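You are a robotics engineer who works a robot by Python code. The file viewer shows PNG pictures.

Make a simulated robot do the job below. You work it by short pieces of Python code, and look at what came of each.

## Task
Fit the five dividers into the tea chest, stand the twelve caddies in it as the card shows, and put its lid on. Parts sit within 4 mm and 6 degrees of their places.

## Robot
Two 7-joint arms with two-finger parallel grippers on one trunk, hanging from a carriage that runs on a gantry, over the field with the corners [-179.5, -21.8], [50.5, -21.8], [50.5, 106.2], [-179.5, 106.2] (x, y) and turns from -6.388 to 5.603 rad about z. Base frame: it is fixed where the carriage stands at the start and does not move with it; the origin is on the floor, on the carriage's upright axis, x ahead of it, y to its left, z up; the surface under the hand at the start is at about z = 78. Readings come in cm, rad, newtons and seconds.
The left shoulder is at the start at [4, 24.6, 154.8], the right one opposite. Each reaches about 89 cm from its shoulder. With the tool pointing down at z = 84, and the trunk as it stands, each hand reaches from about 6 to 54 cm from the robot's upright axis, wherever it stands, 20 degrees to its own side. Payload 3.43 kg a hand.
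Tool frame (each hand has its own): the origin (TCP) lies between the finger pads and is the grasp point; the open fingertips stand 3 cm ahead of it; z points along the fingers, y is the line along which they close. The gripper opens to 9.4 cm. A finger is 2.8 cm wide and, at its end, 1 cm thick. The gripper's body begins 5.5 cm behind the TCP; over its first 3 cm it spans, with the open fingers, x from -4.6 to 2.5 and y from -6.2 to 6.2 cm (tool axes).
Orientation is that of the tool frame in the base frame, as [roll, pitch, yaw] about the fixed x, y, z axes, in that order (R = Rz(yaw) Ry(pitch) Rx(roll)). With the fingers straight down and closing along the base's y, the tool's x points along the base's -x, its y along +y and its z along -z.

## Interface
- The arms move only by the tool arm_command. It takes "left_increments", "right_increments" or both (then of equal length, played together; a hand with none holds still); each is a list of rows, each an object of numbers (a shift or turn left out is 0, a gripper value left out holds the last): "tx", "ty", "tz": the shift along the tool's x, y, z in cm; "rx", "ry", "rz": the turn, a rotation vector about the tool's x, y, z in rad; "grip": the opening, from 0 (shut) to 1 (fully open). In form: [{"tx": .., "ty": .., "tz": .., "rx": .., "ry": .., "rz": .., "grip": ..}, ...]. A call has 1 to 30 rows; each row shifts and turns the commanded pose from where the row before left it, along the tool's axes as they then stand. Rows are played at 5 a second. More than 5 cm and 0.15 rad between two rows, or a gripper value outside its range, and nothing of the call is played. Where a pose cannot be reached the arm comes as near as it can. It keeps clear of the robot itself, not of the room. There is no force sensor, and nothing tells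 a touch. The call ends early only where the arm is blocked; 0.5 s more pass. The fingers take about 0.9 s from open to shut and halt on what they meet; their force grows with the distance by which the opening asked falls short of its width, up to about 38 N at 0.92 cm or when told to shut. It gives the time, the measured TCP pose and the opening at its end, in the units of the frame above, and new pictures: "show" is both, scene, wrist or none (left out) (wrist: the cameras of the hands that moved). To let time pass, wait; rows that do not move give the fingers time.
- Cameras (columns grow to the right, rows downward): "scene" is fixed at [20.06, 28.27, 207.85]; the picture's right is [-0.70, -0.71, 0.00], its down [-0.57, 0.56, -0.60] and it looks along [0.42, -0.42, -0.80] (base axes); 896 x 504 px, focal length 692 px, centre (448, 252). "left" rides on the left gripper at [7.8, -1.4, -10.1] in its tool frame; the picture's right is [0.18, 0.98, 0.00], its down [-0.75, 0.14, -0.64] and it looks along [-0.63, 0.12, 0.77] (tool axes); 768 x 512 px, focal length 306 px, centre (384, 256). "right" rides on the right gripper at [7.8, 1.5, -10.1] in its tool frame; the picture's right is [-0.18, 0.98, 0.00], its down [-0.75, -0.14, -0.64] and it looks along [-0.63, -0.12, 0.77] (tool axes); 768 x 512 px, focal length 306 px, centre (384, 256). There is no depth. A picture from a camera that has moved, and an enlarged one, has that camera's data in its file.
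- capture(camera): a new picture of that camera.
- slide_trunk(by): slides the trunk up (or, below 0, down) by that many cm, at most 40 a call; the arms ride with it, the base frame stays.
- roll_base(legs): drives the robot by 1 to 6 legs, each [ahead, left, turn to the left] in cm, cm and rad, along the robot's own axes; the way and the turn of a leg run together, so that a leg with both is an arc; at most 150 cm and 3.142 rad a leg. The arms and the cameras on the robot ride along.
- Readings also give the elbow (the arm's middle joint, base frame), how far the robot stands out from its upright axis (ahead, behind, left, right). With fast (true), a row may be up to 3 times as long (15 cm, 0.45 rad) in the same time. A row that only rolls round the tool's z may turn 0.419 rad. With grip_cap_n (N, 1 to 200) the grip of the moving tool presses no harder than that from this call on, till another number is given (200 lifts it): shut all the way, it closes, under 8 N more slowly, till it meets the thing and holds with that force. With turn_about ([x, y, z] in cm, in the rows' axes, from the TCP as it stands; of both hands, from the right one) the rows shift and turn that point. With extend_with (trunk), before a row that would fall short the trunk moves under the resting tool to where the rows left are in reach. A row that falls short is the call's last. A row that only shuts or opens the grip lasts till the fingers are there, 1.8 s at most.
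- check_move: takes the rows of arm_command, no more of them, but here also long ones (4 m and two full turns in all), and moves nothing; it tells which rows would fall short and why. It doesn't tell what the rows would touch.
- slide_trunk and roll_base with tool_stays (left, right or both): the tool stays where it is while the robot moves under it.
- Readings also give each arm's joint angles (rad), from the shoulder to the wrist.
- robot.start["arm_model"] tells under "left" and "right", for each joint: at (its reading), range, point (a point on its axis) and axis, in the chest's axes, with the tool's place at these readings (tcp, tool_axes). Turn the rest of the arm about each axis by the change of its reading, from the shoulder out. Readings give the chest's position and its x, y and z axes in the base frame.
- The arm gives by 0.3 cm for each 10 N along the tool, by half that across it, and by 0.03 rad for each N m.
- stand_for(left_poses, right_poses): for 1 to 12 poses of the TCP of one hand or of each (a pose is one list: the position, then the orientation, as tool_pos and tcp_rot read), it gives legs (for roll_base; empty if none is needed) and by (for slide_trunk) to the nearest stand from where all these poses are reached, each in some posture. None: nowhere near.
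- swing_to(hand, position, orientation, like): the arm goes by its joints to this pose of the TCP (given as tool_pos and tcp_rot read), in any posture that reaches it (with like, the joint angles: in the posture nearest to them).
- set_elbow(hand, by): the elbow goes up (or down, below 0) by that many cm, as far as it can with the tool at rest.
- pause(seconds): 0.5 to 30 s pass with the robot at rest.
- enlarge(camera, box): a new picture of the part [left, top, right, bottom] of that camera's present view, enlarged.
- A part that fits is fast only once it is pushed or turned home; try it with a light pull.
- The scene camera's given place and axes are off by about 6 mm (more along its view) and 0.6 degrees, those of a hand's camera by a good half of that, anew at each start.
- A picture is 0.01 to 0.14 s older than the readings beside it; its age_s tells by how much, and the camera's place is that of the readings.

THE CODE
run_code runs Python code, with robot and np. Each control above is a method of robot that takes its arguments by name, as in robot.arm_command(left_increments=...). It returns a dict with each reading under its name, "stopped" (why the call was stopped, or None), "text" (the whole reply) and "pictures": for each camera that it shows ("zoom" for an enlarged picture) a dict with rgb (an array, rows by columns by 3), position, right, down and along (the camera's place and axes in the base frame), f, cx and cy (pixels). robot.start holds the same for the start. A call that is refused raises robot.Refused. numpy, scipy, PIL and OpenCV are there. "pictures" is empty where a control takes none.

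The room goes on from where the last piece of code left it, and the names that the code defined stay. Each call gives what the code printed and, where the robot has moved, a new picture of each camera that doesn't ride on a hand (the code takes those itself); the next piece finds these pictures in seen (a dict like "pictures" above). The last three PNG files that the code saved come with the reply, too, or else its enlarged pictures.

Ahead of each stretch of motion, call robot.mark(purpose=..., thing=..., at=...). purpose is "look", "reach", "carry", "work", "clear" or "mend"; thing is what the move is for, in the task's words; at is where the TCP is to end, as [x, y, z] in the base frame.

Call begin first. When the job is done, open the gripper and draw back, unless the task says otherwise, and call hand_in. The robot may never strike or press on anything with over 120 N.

Request:
begin()

```text
The code runs in /workdir/runs/start0.
t: 0.0
left_tool_pos: [51.23, 6.92, 111.58]
left_tcp_rot: [3.141, 0.0, 3.141]
left_opening: 9.38
left_joint angles: [0.344, -0.105, -0.384, 1.48, 0.131, -1.838, 0.271]
left_elbow: [17.85, 20.04, 124.11]
right_tool_pos: [31.51, -23.32, 107.27]
right_tcp_rot: [3.141, 0.0, 3.141]
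right_opening: 9.39
right_joint angles: [-0.333, 0.091, -0.129, 2.117, 0.209, -1.78, -0.052]
right_elbow: [-4.3, -27.12, 122.04]
trunk travel left (down, up): [-78.1, 0.0]
robot x, y, heading: [0.0, 0.3, 0.003]
stands out: [55.9, 10.7, 30.9, 32.9]
chest position: [0.02, -0.06, 154.83]
chest axes: [[1.0, 0.0, 0.0], [0.0, 1.0, 0.0], [0.0, 0.0, 1.0]]
at 0 s; pictures: scene
```

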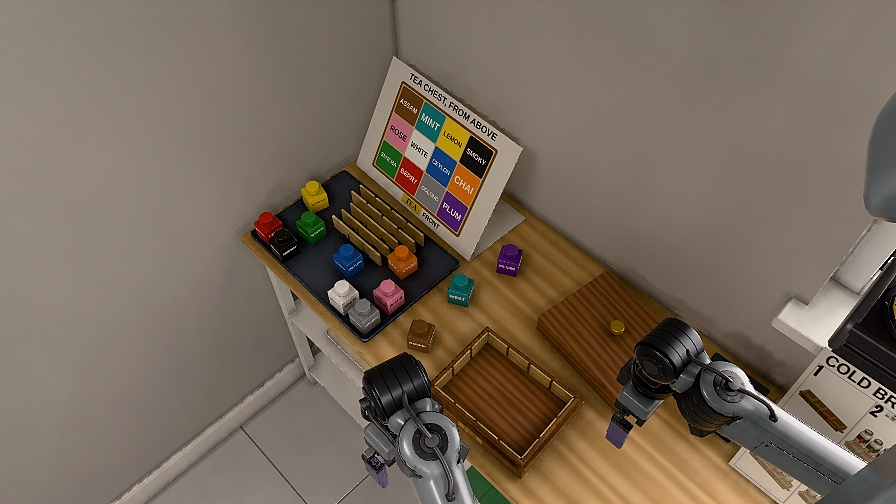

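```python
from PIL import Image
print(robot.start.keys())
for k,v in robot.start.items():
    if k not in ('pictures','text'): print(k, v)
p=robot.start['pictures']['scene']
print({k:v for k,v in p.items() if k!='rgb'})
def save(p,n):
    Image.fromarray(np.asarray(p['rgb']).astype(np.uint8)).save(n)
r=robot.capture(camera='left'); print(r['pictures'].keys()); L0=r['pictures']['left']; save(L0,'l0.png')
r=robot.capture(camera='right'); R0=r['pictures']['right']; save(R0,'r0.png')
z=robot.enlarge(camera='scene',box=[350,50,530,260]); Zc=z['pictures']['zoom']; save(Zc,'card.png')
print({k:v for k,v in Zc.items() if k!='rgb'}, Zc['rgb'].shape)
print({k:v for k,v in L0.items() if k!='rgb'})
print({k:v for k,v in R0.items() if k!='rgb'})
```

```text
dict_keys(['stopped', 'text', 't', 'left_tool_pos', 'left_tcp_rot', 'left_opening', 'left_joint angles', 'left_elbow', 'right_tool_pos', 'right_tcp_rot', 'right_opening', 'right_joint angles', 'right_elbow', 'trunk travel left (down, up)', 'robot x, y, heading', 'stands out', 'chest position', 'chest axes', 'pictures', 'arm_model'])
stopped None
t 0.0
left_tool_pos [51.23, 6.92, 111.58]
left_tcp_rot [3.141, 0.0, 3.141]
left_opening 9.38
left_joint angles [0.344, -0.105, -0.384, 1.48, 0.131, -1.838, 0.271]
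left_elbow [17.85, 20.04, 124.11]
right_tool_pos [31.51, -23.32, 107.27]
right_tcp_rot [3.141, 0.0, 3.141]
right_opening 9.39
right_joint angles [-0.333, 0.091, -0.129, 2.117, 0.209, -1.78, -0.052]
right_elbow [-4.3, -27.12, 122.04]
trunk travel left (down, up) [-78.1, 0.0]
robot x, y, heading [0.0, 0.3, 0.003]
stands out [55.9, 10.7, 30.9, 32.9]
chest position [0.02, -0.06, 154.83]
chest axes [[1.0, 0.0, 0.0], [0.0, 1.0, 0.0], [0.0, 0.0, 1.0]]
arm_model {'left': {'at': [0.34331, -0.10507, -0.38432, 1.47969, 0.13073, -1.83853, 0.27018], 'range': [[-1.15192, 2.96706], [-0.40143, 2.56563], [-2.56563, 2.56563], [0.03491, 2.51327], [-1.46608, 1.46608], [-2.00713, 2.00713], [-3.00197, 3.00197]], 'point': [[4.0, 17.32, 0.0], [4.0, 24.62, 0.0], [7.4, 23.55, -9.52], [18.03, 19.9, -30.63], [43.92, 8.9, -26.22], [51.19, 6.89, -24.15], [51.19, 6.89, -29.65]], 'axis': [[0.0, -1.0, 0.0], [0.9416, 0.0, 0.3367], [-0.3348, 0.1049, 0.9364], [-0.3857, -0.922, -0.0347], [-0.2552, 0.0705, 0.9643], [-0.2669, -0.9637, -0.0002], [-0.0002, -0.0001, 1.0]], 'slides': [False, False, False, False, False, False, False], 'tcp': [51.19, 6.89, -43.15], 'tool_axes': [[-1.0, 0.0, -0.0002], [0.0, 1.0, 0.0001], [0.0002, 0.0001, -1.0]]}, 'right': {'at': [-0.33301, 0.09128, -0.1295, 2.11743, 0.20961, -1.77954, -0.05288], 'range': [[-1.15192, 2.96706], [-0.40143, 2.56563], [-2.56563, 2.56563], [0.03491, 2.51327], [-1.46608, 1.46608], [-2.00713, 2.00713], [-3.00197, 3.00197]], 'point': [[4.0, -17.32, 0.0], [4.0, -24.62, 0.0], [0.69, -25.54, -9.56], [-4.11, -27.3, -32.93], [23.89, -22.89, -30.25], [31.53, -23.29, -28.63], [31.53, -23.29, -34.13]], 'axis': [[0.0, -1.0, 0.0], [-0.9451, 0.0, 0.3269], [-0.3255, -0.0911, -0.9411], [0.1516, -0.9875, 0.0432], [0.207, -0.011, -0.9783], [-0.053, -0.9986, 0.0001], [0.0,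 -0.0001, -1.0]], 'slides': [False, False, False, False, False, False, False], 'tcp': [31.53, -23.29, -47.63], 'tool_axes': [[-1.0, 0.0001, 0.0], [0.0001, 1.0, -0.0001], [0.0, -0.0001, -1.0]]}}
{'position': array([ 20.06,  28.27, 207.85]), 'right': array([-0.7037, -0.7105,  0.    ]), 'down': array([-0.5701,  0.5646, -0.5969]), 'along': array([ 0.4241, -0.42  , -0.8023]), 'f': 692.4, 'cx': 448.0, 'cy': 252.0, 'age_s': 0.042}
dict_keys(['left'])
{'position': array([ 20.06,  28.27, 207.85]), 'right': array([-0.7037, -0.7105,  0.    ]), 'down': array([-0.5701,  0.5646, -0.5969]), 'along': array([ 0.4241, -0.42  , -0.8023]), 'f': 1661.7, 'cx': 467.2, 'cy': 484.8, 'age_s': 0.042} (504, 896, 3)
{'position': array([ 43.33,   5.45, 121.7 ]), 'right': array([-0.185 ,  0.9827, -0.0015]), 'down': array([0.7528, 0.1427, 0.6426]), 'along': array([ 0.6317,  0.1178, -0.7662]), 'f': 306.4, 'cx': 384.0, 'cy': 256.0, 'age_s': 0.031}
{'position': array([ 23.92, -21.75, 117.23]), 'right': array([0.1835, 0.983 , 0.0011]), 'down': array([ 0.7538, -0.1415,  0.6416]), 'along': array([ 0.631 , -0.1169, -0.767 ]), 'f': 306.4, 'cx': 384.0, 'cy': 256.0, 'age_s': 0.028}
at 0 s; pictures: l0.png, r0.png, card.png
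```

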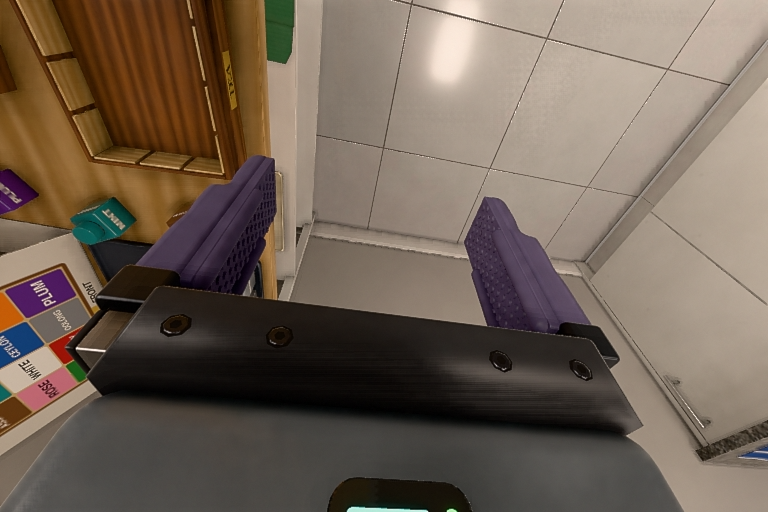

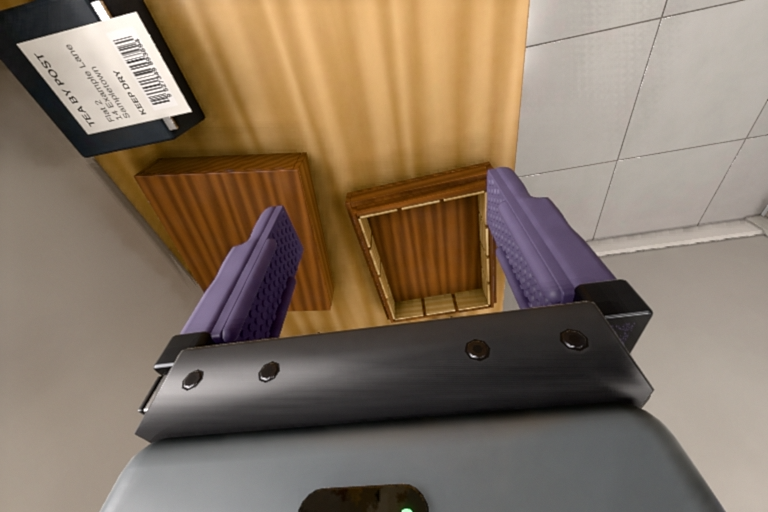

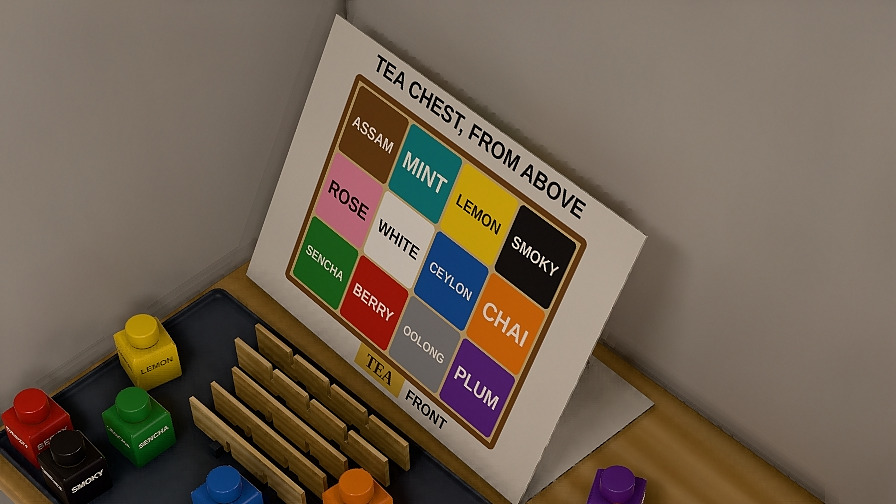

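```python
def zoom(box,n,cam='scene'):
    z=robot.enlarge(camera=cam,box=box)['pictures']['zoom']; save(z,n); return z
Zd=zoom([320,180,470,280],'zd.png')
Zb=zoom([420,320,600,480],'zb.png')
Zt=zoom([235,160,535,360],'zt.png')
for z in (Zd,Zb,Zt): print(z['f'],z['cx'],z['cy'],z['rgb'].shape)
```

```text
3489.5 715.1 362.9 (504, 896, 3)
2180.9 252.7 -214.2 (504, 896, 3)
1744.8 606.8 231.8 (504, 896, 3)
at 0 s; pictures: zd.png, zb.png, zt.png
```

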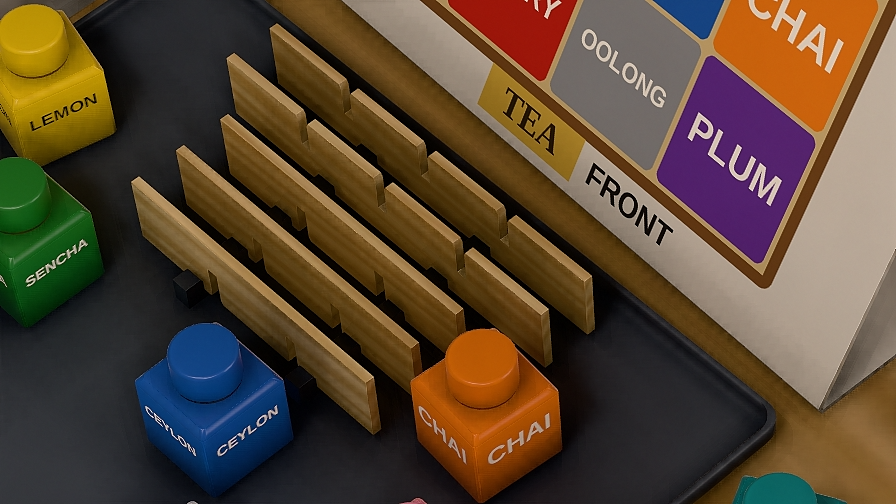

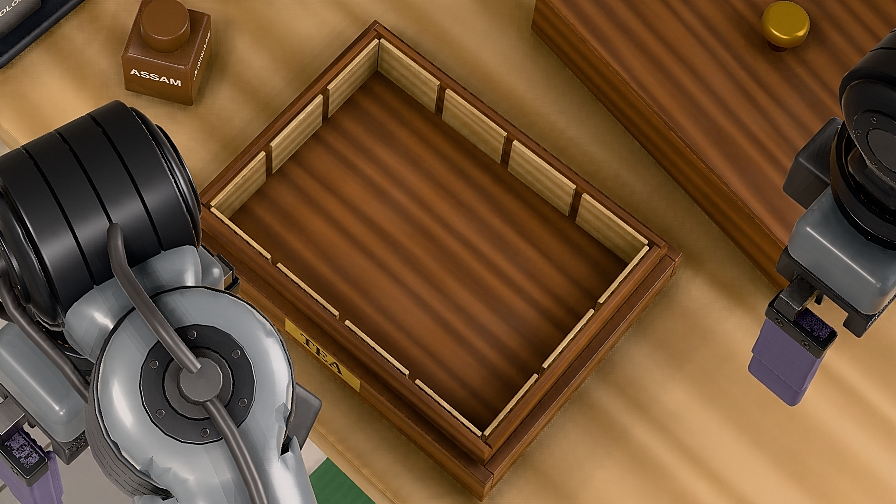

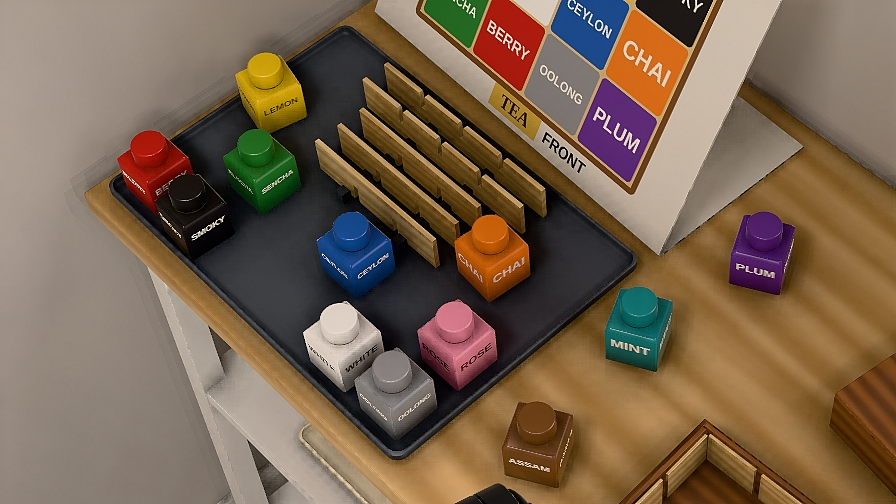

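```python
np.set_printoptions(precision=2,suppress=True,linewidth=150)
def ray(p,u,v):
    d=np.array(p['along'])+(u-p['cx'])/p['f']*np.array(p['right'])+(v-p['cy'])/p['f']*np.array(p['down'])
    return np.array(p['position'],float),d/np.linalg.norm(d)
def bp(p,u,v,z):
    o,d=ray(p,u,v); return o+d*(z-o[2])/d[2]
def proj(p,X):
    X=np.asarray(X,float)-np.array(p['position']); z=X@np.array(p['along'])
    return np.stack([p['cx']+p['f']*(X@np.array(p['right']))/z,p['cy']+p['f']*(X@np.array(p['down']))/z],-1)
def tri(obs):
    A=np.zeros((3,3));b=np.zeros(3)
    for p,u,v in obs:
        o,d=ray(p,u,v);M=np.eye(3)-np.outer(d,d);A+=M;b+=M@o
    X=np.linalg.solve(A,b)
    return X,[np.round(proj(p,X)-[u,v],1).tolist() for p,u,v in obs]
print('chest rim')
for u,v in [(376,20),(201,203),(486,450),(668,243)]: print(bp(Zb,u,v,84),bp(Zb,u,v,83))
print('liner')
for u,v in [(378,38),(210,208),(484,436),(650,243)]: print(bp(Zb,u,v,84))
print('tri', tri([(Zb,378,38),(L0,90,160)]), tri([(Zb,210,208),(L0,222,174)]))
print('tri', tri([(Zb,378,38),(R0,393,319)]), tri([(Zb,650,243),(R0,358,217)]), tri([(Zb,484,436),(R0,484,192)]))
print('dividers top')
for u,v in [(274,25),(590,277),(231,55),(547,310),(224,116),(460,310),(180,148),(416,343),(135,179),(372,377)]: print(bp(Zd,u,v,83))
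print('bottom', bp(Zd,590,331,78.5),bp(Zd,376,432,78.5))
print('caddies')
cad0={'lemon':(265,66),'berry':(148,144),'smoky':(187,188),'sencha':(255,142),'ceylon':(350,224),'chai':(490,228),'white':(339,317),'rose':(454,315),'oolong':(392,365),'assam':(537,416),'mint':(639,300),'plum':(764,225)}
for k,(u,v) in cad0.items(): print(k,bp(Zt,u,v,85))
print('knob',bp(Zb,785,21,86))
S0=robot.start['pictures']['scene']
print('lid', [bp(S0,u,v,82) for u,v in [(538,320),(606,270)]], [bp(R0,u,v,82) for u,v in [(137,174),(302,166)]])
print('table',[bp(S0,u,v,78) for u,v in [(238,235),(355,160),(520,500),(770,380)]])
print('card',[bp(S0,u,v,78) for u,v in [(356,163),(469,259),(526,218)]])
```

```text
chest rim
[ 66.25 -28.84  84.  ] [ 66.62 -29.3   83.  ]
[ 64.89 -11.62  84.  ] [ 65.25 -11.94  83.  ]
[ 42.11 -12.51  84.  ] [ 42.29 -12.84  83.  ]
[ 42.84 -30.08  84.  ] [ 43.02 -30.55  83.  ]
liner
[ 65.22 -27.95  84.  ]
[ 64.25 -11.78  84.  ]
[ 42.74 -13.05  84.  ]
[ 43.62 -29.3   84.  ]
tri (array([ 64.81, -27.29,  85.37]), [[-1.4, -0.5], [-0.5, -0.7]]) (array([ 63.46, -11.2 ,  86.06]), [[1.6, -0.3], [0.8, 0.5]])
tri (array([ 65.16, -27.87,  84.14]), [[-0.2, 0.2], [-0.1, 0.1]]) (array([ 43.31, -28.56,  85.56]), [[-0.1, 0.2], [-0.0, 0.1]]) (array([ 42.95, -13.11,  84.52]), [[-1.3, -6.3], [1.5, -2.8]])
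dividers top
[115.35 -36.27  83.  ]
[ 93.51 -36.47  83.  ]
[115.33 -33.56  83.  ]
[ 93.5  -33.79  83.  ]
[112.62 -30.86  83.  ]
[ 96.27 -31.01  83.  ]
[112.55 -28.13  83.  ]
[ 96.27 -28.35  83.  ]
[112.56 -25.44  83.  ]
[ 96.24 -25.7   83.  ]
bottom [ 93.84 -36.61  78.5 ] [ 96.51 -25.71  78.5 ]
caddies
lemon [121.58 -26.84  85.  ]
berry [121.52 -13.34  85.  ]
smoky [114.89 -12.8   85.  ]
sencha [114.85 -20.42  85.  ]
ceylon [101.52 -20.58  85.  ]
chai [ 92.52 -29.04  85.  ]
white [ 94.57 -13.6   85.  ]
rose [ 87.87 -20.66  85.  ]
oolong [ 87.76 -13.67  85.  ]
assam [ 75.72 -18.86  85.  ]
mint [ 77.92 -32.89  85.  ]
plum [ 75.79 -46.4   85.  ]
knob [ 46.89 -46.6   86.  ]
lid [array([ 60.5 , -38.52,  82.  ]), array([ 58.33, -59.05,  82.  ])] [array([ 34.47, -54.43,  82.  ]), array([ 37.21, -34.22,  82.  ])]
table [array([127.47,  -7.73,  78.  ]), array([126.81, -43.5 ,  78.  ]), array([38.81, -9.  , 78.  ]), array([ 18.84, -63.65,  78.  ])]
card [array([125.8 , -42.99,  78.  ]), array([ 83.83, -41.74,  78.  ]), array([ 82.69, -60.39,  78.  ])]
at 0 s; pictures: none, as the robot has not moved
```

```python
import time, os, pickle
Z1=zoom([425,320,574,404],'z1.png')
Z2=zoom([470,390,619,480],'z2.png')
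Z3=zoom([325,185,474,269],'z3.png')
print('wall floor', [bp(S0,u,v,0) for u,v in [(128,503),(305,372)]])
print('card top', [bp(S0,u,v,z) for u,v in [(396,57),(522,148)] for z in (100,104,108)])
print(robot.capture(camera='left')['text'])
print(robot.capture(camera='left')['pictures']['left']['position'])
print([m for m in dir(robot) if not m.startswith('_')])
```

```text
wall floor [array([130.78,  51.33,   0.  ]), array([128.06, -11.98,   0.  ])]
card top [array([128.47, -61.12, 100.  ]), array([124.45, -57.81, 104.  ]), array([120.43, -54.49, 108.  ]), array([ 85.82, -59.62, 100.  ]), array([ 83.38, -56.36, 104.  ]), array([ 80.94, -53.1 , 108.  ])]
taken
[ 43.33   5.45 121.7 ]
['Refused', 'start']
at 0 s; pictures: z1.png, z2.png, z3.png
```

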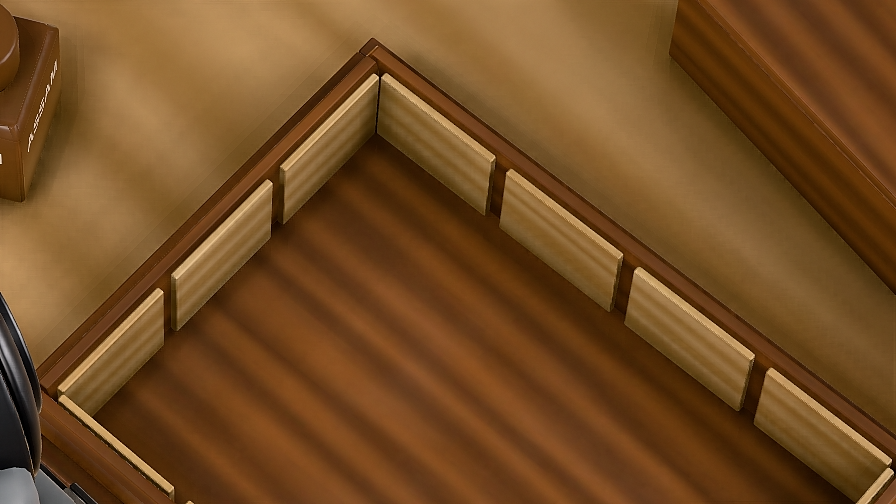

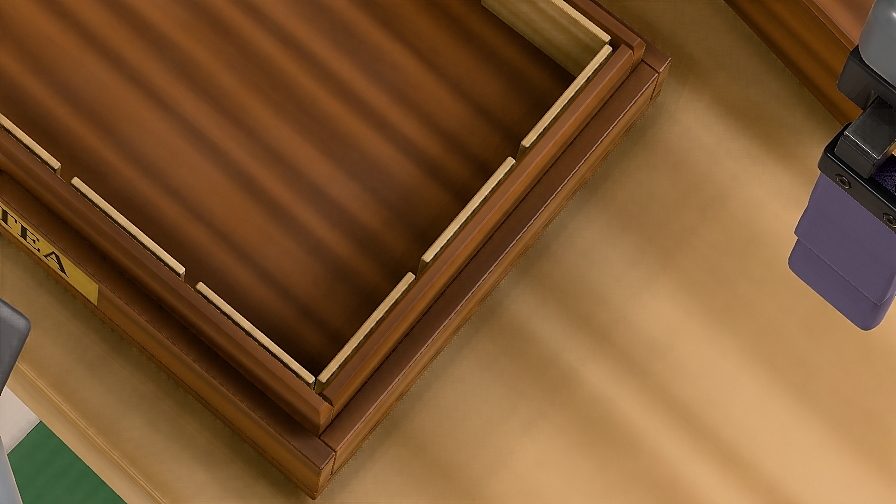

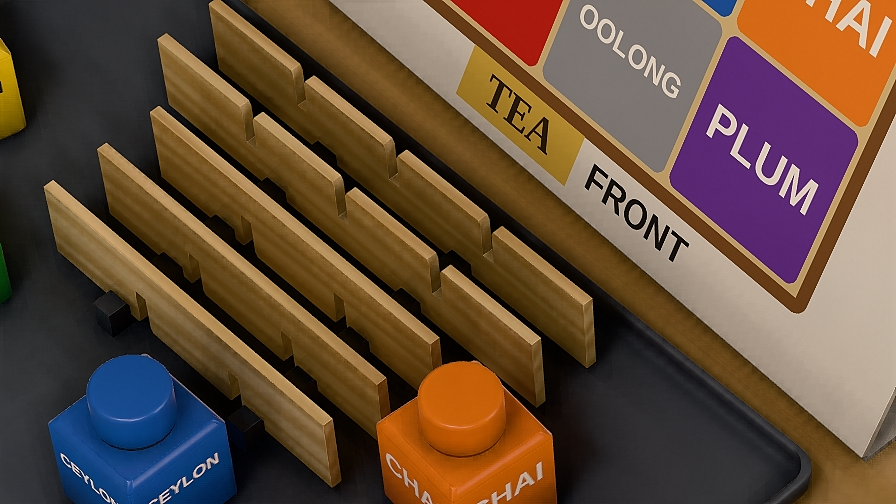

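```python
from scipy.spatial.transform import Rotation as Rot
from scipy.optimize import least_squares
AM=robot.start['arm_model']
def fk(q,hand='left'):
    m=AM[hand]; R=np.eye(3); t=np.zeros(3); pts=[]
    for i in range(7):
        p=np.array(m['point'][i]); a=np.array(m['axis'][i]); a=a/np.linalg.norm(a)
        pts.append(R@p+t)
        Ri=Rot.from_rotvec(a*(q[i]-m['at'][i])).as_matrix()
        t=t+R@(p-Ri@p); R=R@Ri
    return R@np.array(m['tcp'])+t, R@np.array(m['tool_axes']).T, np.array(pts)
def Rz(a): return Rot.from_euler('z',a).as_matrix()
def Rdown(yaw): return Rot.from_euler('xyz',[np.pi,0,yaw]).as_matrix()   # tool x points along heading 'yaw'
def ik(P,R,base,hand='left',q0=None):
    x,y,h,zc=base; Pc=Rz(-h)@(np.array(P)-[x,y,zc]); Rc=Rz(-h)@R
    rg=np.array(AM[hand]['range']); q0=np.array(AM[hand]['at']) if q0 is None else q0
    def f(q):
        p,Rq,_=fk(q,hand)
        return np.r_[p-Pc,30*Rot.from_matrix(Rq@Rc.T).as_rotvec(),0.05*(q-q0)*[1,1,1,1,1,1,.1]]
    s=least_squares(f,q0,bounds=(rg[:,0]+.02,rg[:,1]-.02))
    p,Rq,pts=fk(s.x,hand)
    return s.x,np.linalg.norm(s.fun[:6]),Rz(h)@pts[3]+[x,y,zc]
poses={'lemon':([121.5,-26.8,86],np.pi),'lemonup':([121.5,-26.8,97],np.pi),'berry':([121.5,-13.3,86],np.pi),'div':([104.4,-36.4,84],np.pi),'chest':([54,-20,84],np.pi),'chest90':([54,-20,84],np.pi/2),'chestfl':([46,-15,86],np.pi/2),'chestfr':([62,-15,97],np.pi/2),'chesthi':([54,-20,102],np.pi/2),'plum':([75.8,-46.4,86],np.pi/2),'lid':([47,-46.6,86],np.pi/2)}
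for base in [(50,17,-1.8,132),(50,14,-1.57,135),(50,10,-1.57,140),(50,14,-1.7,137)]:
    print(base)
    for k,(P,yw) in poses.items():
        q,e,el=ik(P,Rdown(yw),base); print('  ',k,q,round(e,2),el)
print(robot.stand_for(left_poses=[list(P)+[np.pi,0,yw] for P,yw in poses.values()]))
```

```text
(50, 17, -1.8, 132)
   lemon [ 0.31  0.6   1.04  0.92  0.28 -1.59  0.37] 0.0 [ 91.74  -6.66 107.34]
   lemonup [ 0.27  0.67  0.95  1.16  0.42 -1.89  0.3 ] 0.0 [ 93.55  -5.91 108.39]
   berry [ 0.06  0.43  1.26  1.29  0.46 -1.74  0.06] 0.0 [ 88.99   1.07 102.63]
   div [ 0.32  0.34  0.72  1.19  0.32 -1.66  0.69] 0.0 [ 83.28  -7.33 103.14]
   chest [-0.14  0.1  -0.43  1.96  0.15 -1.8   2.1 ] 0.0 [75.44  8.74 98.09]
   chest90 [-0.14  0.1  -0.43  1.96  0.14 -1.79  0.53] 0.0 [75.38  8.79 98.08]
   chestfl [-0.07  0.08 -0.67  1.95  0.06 -1.85  0.85] 0.0 [73.69  7.31 97.99]
   chestfr [-0.39  0.09 -0.21  2.47 -0.   -1.99  0.46] 3.13 [77.58 16.77 99.58]
   chesthi [-0.14  0.05 -0.37  2.32 -0.   -1.99  0.61] 7.34 [74.1   9.03 98.03]
   plum [ 0.45  0.13  0.19  1.25  0.24 -1.71 -0.24] 0.0 [ 74.03 -10.42 103.11]
   lid [ 0.68 -0.15 -0.18  0.89  0.11 -1.58  0.36] 0.0 [ 62.38 -13.93 107.85]
(50, 14, -1.57, 135)
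   lemon [ 0.48  0.51  0.77  0.81  0.16 -1.5   0.52] 0.0 [ 93.03  -5.25 110.8 ]
   lemonup [ 0.46  0.54  0.67  1.1   0.35 -1.81  0.39] 0.0 [ 93.71  -4.67 110.98]
   berry [ 0.2   0.37  0.99  1.23  0.37 -1.65  0.16] 0.0 [ 89.3    2.41 105.27]
   div [ 0.45  0.25  0.49  1.04  0.2  -1.55  0.83] 0.0 [ 84.49  -6.5  106.95]
   chest [-0.06  0.06 -0.63  1.8   0.09 -1.71  2.11] 0.0 [ 74.83   9.58 100.98]
   chest90 [-0.06  0.06 -0.63  1.8   0.08 -1.71  0.55] 0.0 [ 74.8    9.61 100.98]
   chestfl [-0.02  0.03 -0.86  1.8   0.01 -1.77  0.85] 0.0 [ 73.16   8.69 101.04]
   chestfr [-0.26  0.13 -0.45  2.32 -0.   -1.99  0.47] 1.72 [ 77.66  16.08 101.66]
   chesthi [-0.04  0.02 -0.6   2.17 -0.   -1.99  0.6 ] 5.39 [ 73.7    8.69 101.02]
   plum [ 0.55  0.   -0.    1.03  0.14 -1.58 -0.14] 0.0 [ 74.67 -10.33 107.74]
   lid [ 0.86 -0.36 -0.29  0.42  0.03 -1.33  0.43] 0.0 [ 61.93 -15.71 116.72]
(50, 10, -1.57, 140)
   lemon [ 0.4   0.48  0.86  0.78  0.1  -1.4   0.51] 0.0 [ 92.51  -7.14 114.23]
   lemonup [ 0.36  0.48  0.78  1.13  0.36 -1.73  0.33] 0.0 [ 92.16  -6.31 113.58]
   berry [ 0.17  0.33  1.12  1.17  0.29 -1.53  0.14] 0.0 [ 88.15  -0.5  109.47]
   div [ 0.35  0.21  0.57  1.05  0.16 -1.46  0.81] 0.0 [ 83.45  -7.79 110.19]
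   chest [-0.14  0.11 -0.69  1.75  0.09 -1.57  2.17] 0.0 [ 76.47   8.25 106.1 ]
   chest90 [-0.14  0.11 -0.68  1.75  0.08 -1.57  0.61] 0.0 [ 76.47   8.26 106.1 ]
   chestfl [-0.07  0.09 -0.94  1.74  0.   -1.63  0.94] 0.0 [ 75.21   6.45 105.99]
   chestfr [-0.34  0.25 -0.55  2.3   0.09 -1.89  0.51] 0.0 [ 81.43  14.45 107.75]
   chesthi [-0.11  0.08 -0.67  2.18 -0.   -1.99  0.67] 2.13 [ 75.55   7.2  106.01]
   plum [ 0.42 -0.    0.01  1.09  0.13 -1.51 -0.14] 0.0 [ 74.51 -10.62 110.33]
   lid [ 0.68 -0.33 -0.36  0.56  0.05 -1.31  0.44] 0.0 [ 62.64 -16.29 117.29]
(50, 14, -1.7, 137)
   lemon [ 0.36  0.55  0.98  0.83  0.17 -1.47  0.46] 0.0 [ 92.07  -6.89 111.74]
   lemonup [ 0.32  0.57  0.88  1.13  0.39 -1.79  0.31] 0.0 [ 92.63  -6.09 111.73]
   berry [ 0.12  0.38  1.21  1.21  0.36 -1.61  0.1 ] 0.0 [ 88.3    0.11 106.93]
   div [ 0.34  0.27  0.67  1.09  0.22 -1.53  0.76] 0.0 [ 83.18  -7.56 107.62]
   chest [-0.14  0.1  -0.54  1.83  0.12 -1.66  2.12] 0.0 [ 75.93   8.82 103.1 ]
   chest90 [-0.14  0.1  -0.54  1.83  0.11 -1.65  0.56] 0.0 [ 75.89   8.85 103.1 ]
   chestfl [-0.08  0.08 -0.78  1.83  0.03 -1.71  0.89] 0.0 [ 74.59   7.2  102.99]
   chestfr [-0.32  0.2  -0.41  2.36  0.12 -1.99  0.47] 0.0 [ 80.41  13.93 104.37]
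   chesthi [-0.12  0.07 -0.5   2.23 -0.   -1.99  0.64] 4.09 [ 74.82   8.12 103.02]
   plum [ 0.44  0.06  0.12  1.14  0.18 -1.58 -0.19] 0.0 [ 74.11 -10.38 107.67]
   lid [ 0.69 -0.23 -0.25  0.7   0.06 -1.42  0.41] 0.0 [ 62.56 -15.   113.53]
{'stopped': None, 'text': 'legs: [[50.49, -15.0, 0.0], [0.0, 0.0, -1.571]]\nby: -10.0', 'legs': [[50.49, -15.0, 0.0], [0.0, 0.0, -1.571]], 'by': -10.0, 'pictures': {}}
at 0 s; pictures: scene
```

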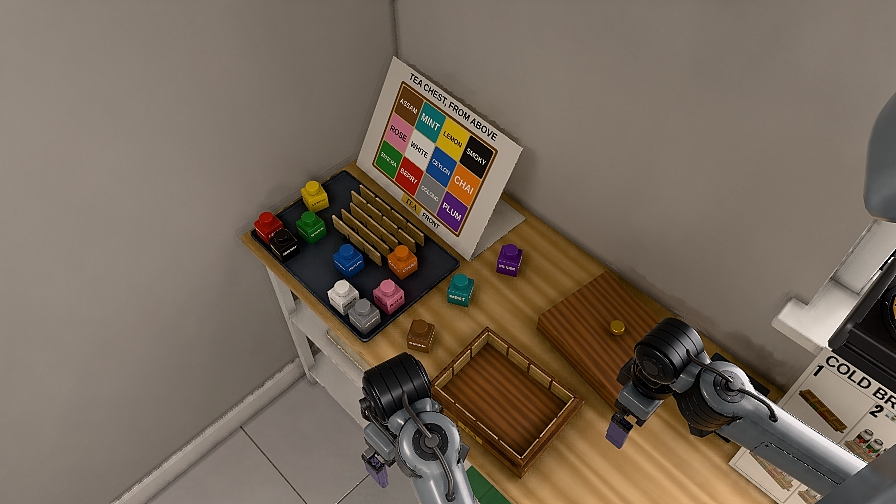

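```python
poses['chesthi']=([54,-20,99],np.pi/2); poses['chestfr']=([62,-15,96],np.pi/2); poses['lidup']=([47,-46.6,97],np.pi/2); poses['divup']=([104,-30,98],np.pi); poses['oolong']=([87.7,-13.7,96],np.pi)
rg=np.array(AM['left']['range'])
res=[]
for h in (-1.57,-1.75,-1.9,-2.05,-2.2):
  for y0 in (0,4,8,12,16,20):
    for zc in (138,141,144,147):
        base=(50,y0,h,zc); mm=9; emax=0; el=9
        for k,(P,yw) in poses.items():
            q,e,_=ik(P,Rdown(yw),base); emax=max(emax,e)
            mm=min(mm,np.min(np.minimum(q-rg[:,0],rg[:,1]-q)[:6])); el=min(el,q[3])
            if e>0.1: break
        if emax<0.1: res.append((round(mm,2),round(el,2),base))
for r in sorted(res,reverse=True)[:45]: print(r)
```

```text
(np.float64(0.14), np.float64(0.57), (50, 12, -1.75, 144))
(np.float64(0.14), np.float64(0.24), (50, 16, -1.9, 144))
(np.float64(0.13), np.float64(0.81), (50, 4, -1.57, 144))
(np.float64(0.1), np.float64(0.62), (50, 4, -1.57, 147))
(np.float64(0.07), np.float64(0.79), (50, 12, -1.9, 141))
(np.float64(0.07), np.float64(0.76), (50, 8, -1.75, 144))
(np.float64(0.07), np.float64(0.6), (50, 16, -2.05, 141))
(np.float64(0.07), np.float64(0.45), (50, 8, -1.57, 144))
(np.float64(0.07), np.float64(0.18), (50, 16, -2.05, 144))
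(np.float64(0.06), np.float64(1.06), (50, 0, -1.57, 141))
(np.float64(0.06), np.float64(0.95), (50, 4, -1.57, 141))
(np.float64(0.06), np.float64(0.91), (50, 8, -1.75, 141))
(np.float64(0.06), np.float64(0.62), (50, 12, -1.9, 144))
(np.float64(0.05), np.float64(0.76), (50, 12, -1.75, 141))
(np.float64(0.05), np.float64(0.61), (50, 16, -1.9, 141))
(np.float64(0.04), np.float64(0.69), (50, 8, -1.57, 141))
(np.float64(0.04), np.float64(0.47), (50, 16, -2.2, 141))
(np.float64(0.04), np.float64(0.19), (50, 16, -1.75, 141))
(np.float64(0.03), np.float64(0.55), (50, 8, -1.75, 147))
(np.float64(0.02), np.float64(1.1), (50, 0, -1.75, 141))
(np.float64(0.02), np.float64(1.08), (50, 0, -1.9, 141))
(np.float64(0.02), np.float64(1.02), (50, 4, -1.75, 141))
(np.float64(0.02), np.float64(1.01), (50, 4, -1.9, 141))
(np.float64(0.02), np.float64(0.99), (50, 0, -1.75, 144))
(np.float64(0.02), np.float64(0.96), (50, 4, -2.05, 141))
(np.float64(0.02), np.float64(0.95), (50, 0, -1.57, 144))
(np.float64(0.02), np.float64(0.92), (50, 8, -1.9, 141))
(np.float64(0.02), np.float64(0.89), (50, 4, -1.75, 144))
(np.float64(0.02), np.float64(0.89), (50, 4, -1.9, 144))
(np.float64(0.02), np.float64(0.88), (50, 8, -2.05, 141))
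(np.float64(0.02), np.float64(0.85), (50, 0, -1.75, 147))
(np.float64(0.02), np.float64(0.8), (50, 0, -1.57, 147))
(np.float64(0.02), np.float64(0.78), (50, 8, -1.9, 144))
(np.float64(0.02), np.float64(0.77), (50, 12, -2.05, 141))
(np.float64(0.02), np.float64(0.73), (50, 8, -2.05, 144))
(np.float64(0.02), np.float64(0.73), (50, 4, -1.75, 147))
(np.float64(0.02), np.float64(0.73), (50, 4, -1.9, 147))
(np.float64(0.02), np.float64(0.67), (50, 12, -2.2, 141))
(np.float64(0.02), np.float64(0.58), (50, 12, -2.05, 144))
(np.float64(0.02), np.float64(0.58), (50, 8, -1.9, 147))
(np.float64(0.02), np.float64(0.56), (50, 0, -2.2, 147))
(np.float64(0.02), np.float64(0.5), (50, 8, -2.05, 147))
(np.float64(0.02), np.float64(0.4), (50, 12, -2.2, 144))
(np.float64(0.02), np.float64(0.19), (50, 12, -1.9, 147))
at 0 s; pictures: none, as the robot has not moved
```

```python
import cv2
def mosaic(cam,box,scale=6):
    base=robot.capture(camera=cam)['pictures'][cam]
    H,W=base['rgb'].shape[:2]; l,t,r,b=box
    out=np.zeros((int((b-t)*scale),int((r-l)*scale),3),np.uint8)
    F=base['f']*scale; CX=(base['cx']-l)*scale; CY=(base['cy']-t)*scale
    tw,th=W/scale,H/scale
    nx=int(np.ceil((r-l)/(tw-3))); ny=int(np.ceil((b-t)/(th-3)))
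    for i in range(nx):
        for j in range(ny):
            x0=min(l+i*(tw-3),W-tw); y0=min(t+j*(th-3),H-th)
            z=robot.enlarge(camera=cam,box=[x0,y0,x0+tw,y0+th])['pictures']['zoom']
            s=F/z['f']
            M=np.array([[s,0,CX-s*z['cx']],[0,s,CY-s*z['cy']]])
            w=cv2.warpAffine(np.asarray(z['rgb']),M,(out.shape[1],out.shape[0]))
            m=cv2.warpAffine(np.full(z['rgb'].shape[:2],255,np.uint8),M,(out.shape[1],out.shape[0]))==255
            out[m]=w[m]
    p={k:base[k] for k in ('position','right','down','along')}
    p.update(rgb=out,f=F,cx=CX,cy=CY); return p
t0=time.time()
SM=mosaic('scene',[235,160,680,485]); print(time.time()-t0, SM['rgb'].shape)
LM0=mosaic('left',[0,0,300,260],3); RM0=mosaic('right',[120,140,520,330],3)
pickle.dump(dict(SM=SM,LM0=LM0,RM0=RM0,L0=L0,R0=R0,S0=S0),open('m0.pkl','wb'))
def crop(p,box,s=1):
    l,t,r,b=[int(round(v)) for v in box]
    im=np.asarray(p['rgb']); l=max(l,0);t=max(t,0)
    c=im[t:b,l:r]
    if s!=1: c=cv2.resize(c,None,fx=s,fy=s,interpolation=cv2.INTER_CUBIC if s>1 else cv2.INTER_AREA)
    q=dict(p); q.update(rgb=c,f=p['f']*s,cx=(p['cx']-l)*s,cy=(p['cy']-t)*s); return q
save(crop(SM,[0,0,2670,1950],0.5),'sm.png'); save(LM0,'lm0.png'); save(RM0,'rm0.png')
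```

```text
30.46728754043579 (1950, 2670, 3)
at 0 s; pictures: sm.png, lm0.png, rm0.png
```

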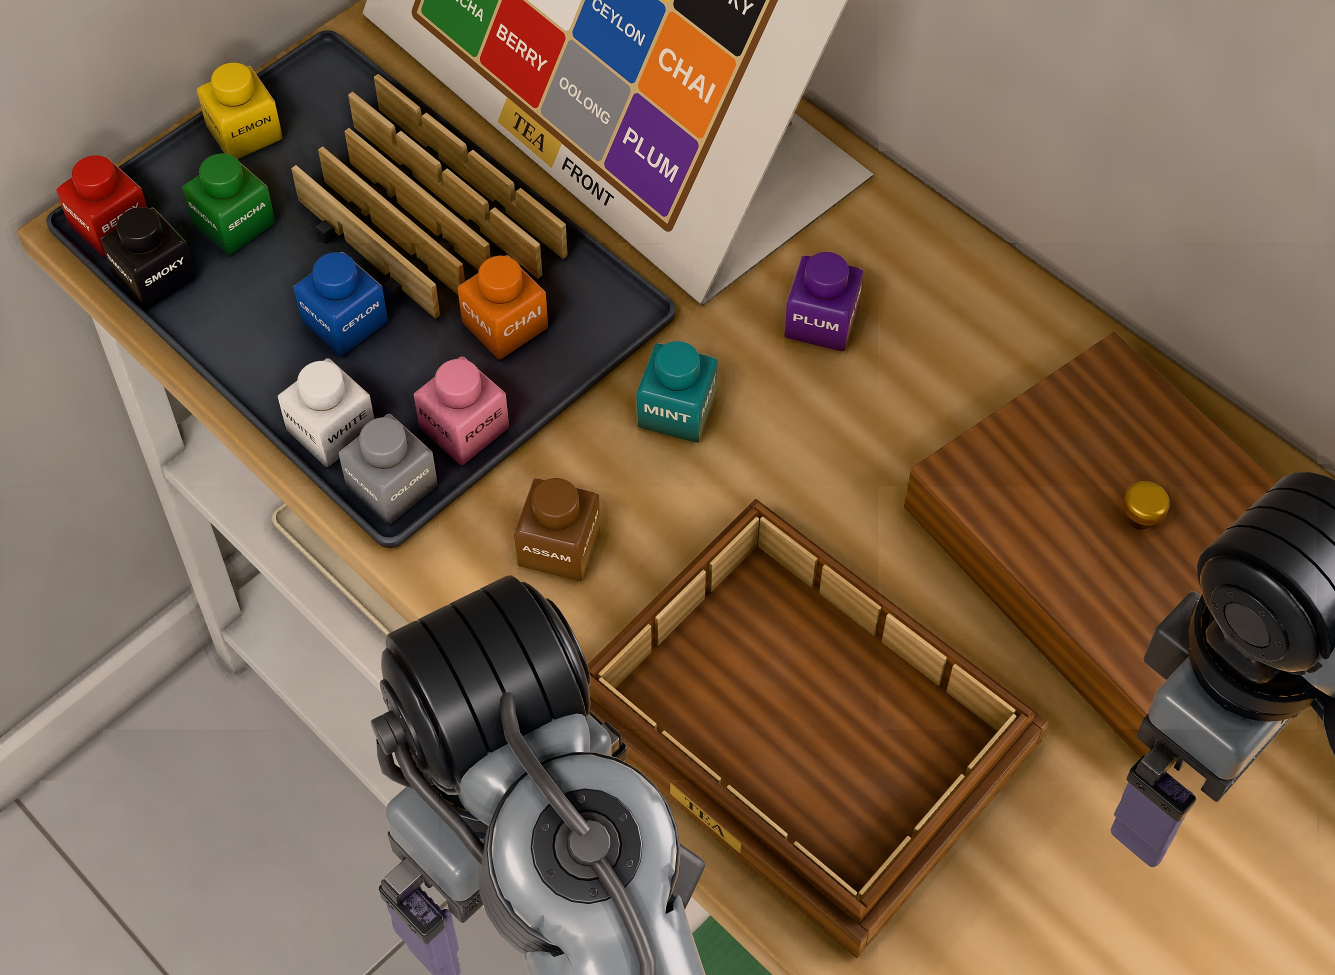

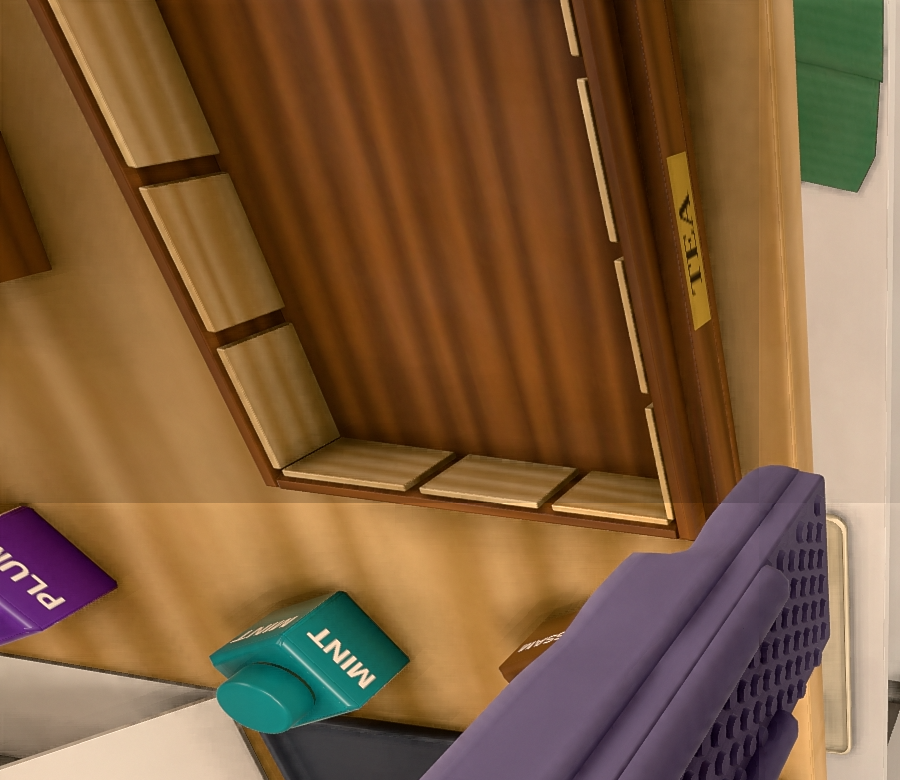

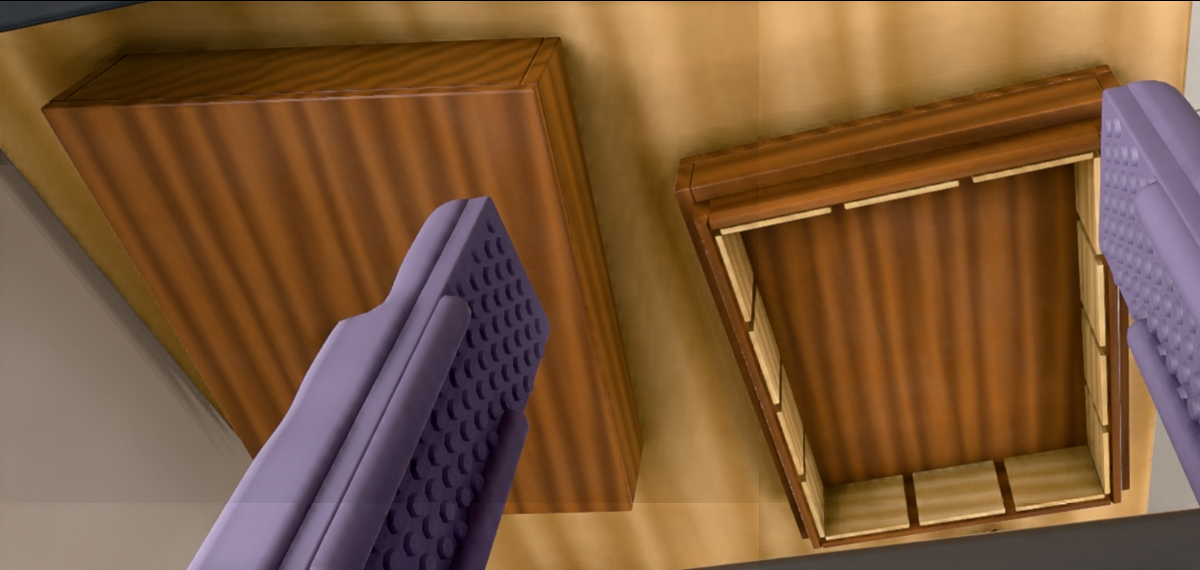

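```python
th=-1.753; D=np.array([49.5,10.8])
c,s=np.cos(-th/2),np.sin(-th/2)
v=(th/2)/np.sin(th/2)*np.array([c*D[0]-s*D[1],s*D[0]+c*D[1]]); print(v)
robot.mark(purpose='reach',thing='long divider',at=[104.4,-33.7,84])
r=robot.roll_base(legs=[[float(v[0]),float(v[1]),th]]); print(r['text'])
L1=robot.capture(camera='left')['pictures']['left']; save(L1,'l1.png')
R1=robot.capture(camera='right')['pictures']['right']; save(R1,'r1.png')
st1=r
```

```text
[26.66 51.27]
t: 4.5
left_tool_pos: [49.01, -39.93, 111.66]
left_tcp_rot: [3.14, 0.0, 1.412]
left_opening: 9.38
left_joint angles: [0.344, -0.105, -0.384, 1.48, 0.131, -1.84, 0.271]
left_elbow: [67.12, -9.11, 124.26]
right_tool_pos: [22.28, -15.74, 107.17]
right_tcp_rot: [3.141, 0.0, 1.411]
right_opening: 9.39
right_joint angles: [-0.333, 0.091, -0.129, 2.117, 0.209, -1.778, -0.052]
right_elbow: [23.91, 20.24, 121.83]
trunk travel left (down, up): [-78.1, 0.0]
robot x, y, heading: [50.24, 11.69, -1.728]
stands out: [55.9, 10.7, 30.9, 32.9]
chest position: [50.41, 11.69, 154.9]
chest axes: [[-0.1585, -0.9874, 0.0001], [0.9874, -0.1585, 0.0001], [-0.0001, 0.0001, 1.0]]
cut short: leg 1
at 4 s; pictures: scene, l1.png, r1.png
```

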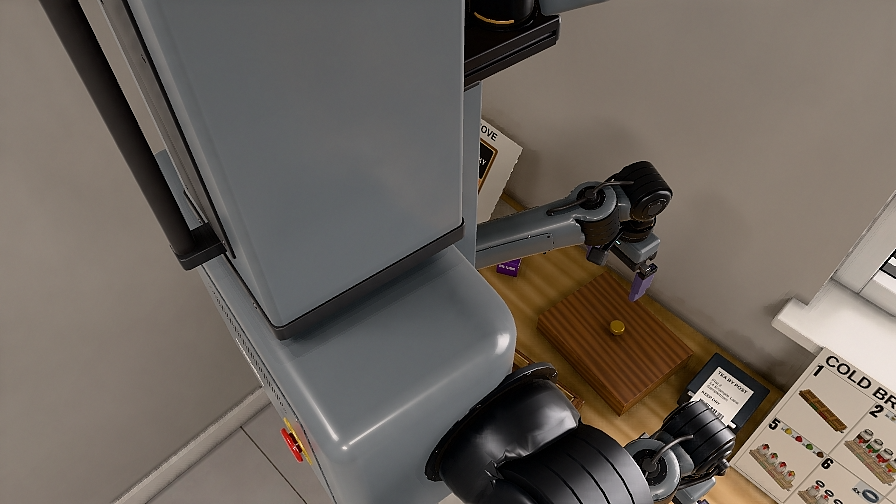

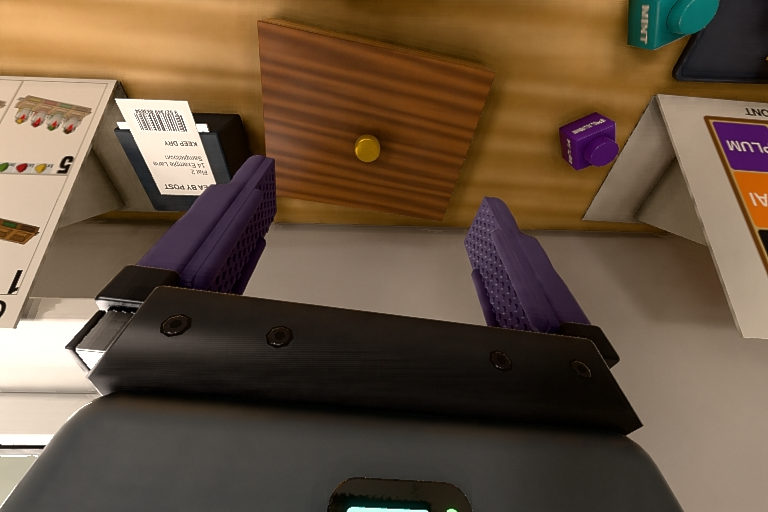

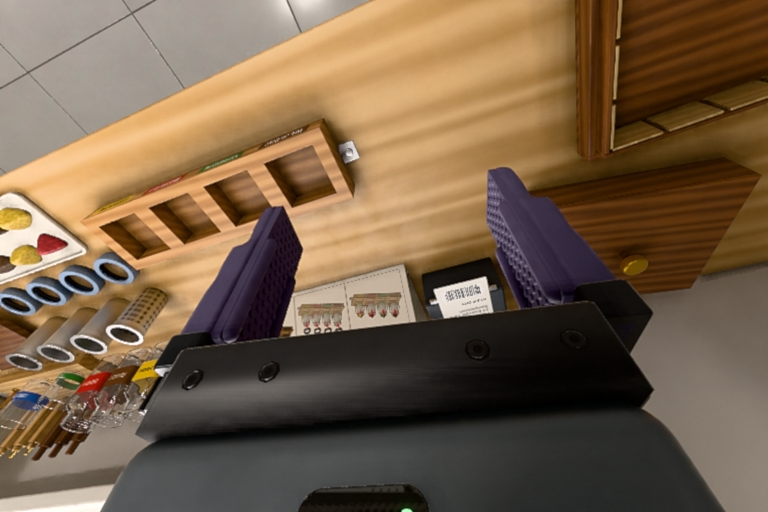

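```python
def Rof(st,hand='left'): return Rot.from_euler('xyz',st[hand+'_tcp_rot']).as_matrix()
def Pof(st,hand='left'): return np.array(st[hand+'_tool_pos'],float)
def camR(p): return np.array([p['right'],p['down'],p['along']]).T
def mount(p,st,hand='left'):
    R=Rof(st,hand); return R.T@(p['position']-Pof(st,hand)), R.T@camR(p)
np.set_printoptions(precision=4)
for p,st in((L0,robot.start),(L1,st1)): print(*mount(p,st),sep='\n')
for p,st in((R0,robot.start),(R1,st1)): print(*mount(p,st,'right'),sep='\n')
LM1=mosaic('left',[240,0,720,240],3)
SM1=mosaic('scene',[520,255,710,425],6)
r=robot.slide_trunk(by=-12); print(r['text']); st2=r
L2=robot.capture(camera='left')['pictures']['left']; save(L2,'l2.png')
R2=robot.capture(camera='right')['pictures']['right']; save(R2,'r2.png')
print(*mount(L2,st2),sep='\n')
save(LM1,'lm1.png')
```

```text
[  7.8991  -1.4687 -10.1209]
[[ 0.1856 -0.7527 -0.6316]
 [ 0.9826  0.1435  0.1177]
 [ 0.0021 -0.6425  0.7663]]
[  7.6438  -1.3905 -10.0122]
[[ 0.1841 -0.7544 -0.6301]
 [ 0.983   0.142   0.117 ]
 [ 0.0012 -0.6409  0.7676]]
[ 7.5909  1.5714 -9.9591]
[[-0.1829 -0.7539 -0.6311]
 [ 0.9831 -0.1407 -0.117 ]
 [-0.0005 -0.6417  0.7669]]
[  7.8255   1.5506 -10.2191]
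[[-0.184  -0.7538 -0.6307]
 [ 0.9829 -0.1409 -0.1185]
 [ 0.0005 -0.6418  0.7668]]
t: 6.5
left_tool_pos: [48.99, -40.02, 99.65]
left_tcp_rot: [3.14, 0.002, 1.412]
left_opening: 9.38
left_joint angles: [0.346, -0.105, -0.387, 1.482, 0.14, -1.841, 0.265]
left_elbow: [67.22, -9.32, 112.4]
right_tool_pos: [22.37, -15.79, 95.17]
right_tcp_rot: [3.141, 0.0, 1.411]
right_opening: 9.39
right_joint angles: [-0.333, 0.093, -0.131, 2.119, 0.211, -1.78, -0.054]
right_elbow: [24.04, 20.14, 109.93]
trunk travel left (down, up): [-66.1, 12.0]
robot x, y, heading: [50.23, 11.7, -1.728]
stands out: [55.9, 10.7, 30.9, 33.0]
chest position: [50.24, 11.54, 142.79]
chest axes: [[-0.158, -0.9874, 0.0], [0.9874, -0.158, 0.0], [0.0, 0.0, 1.0]]
[  7.737   -1.4386 -10.2778]
[[ 0.1854 -0.7539 -0.6302]
 [ 0.9826  0.143   0.1182]
 [ 0.001  -0.6413  0.7674]]
at 7 s; pictures: scene, l2.png, r2.png, lm1.png
```

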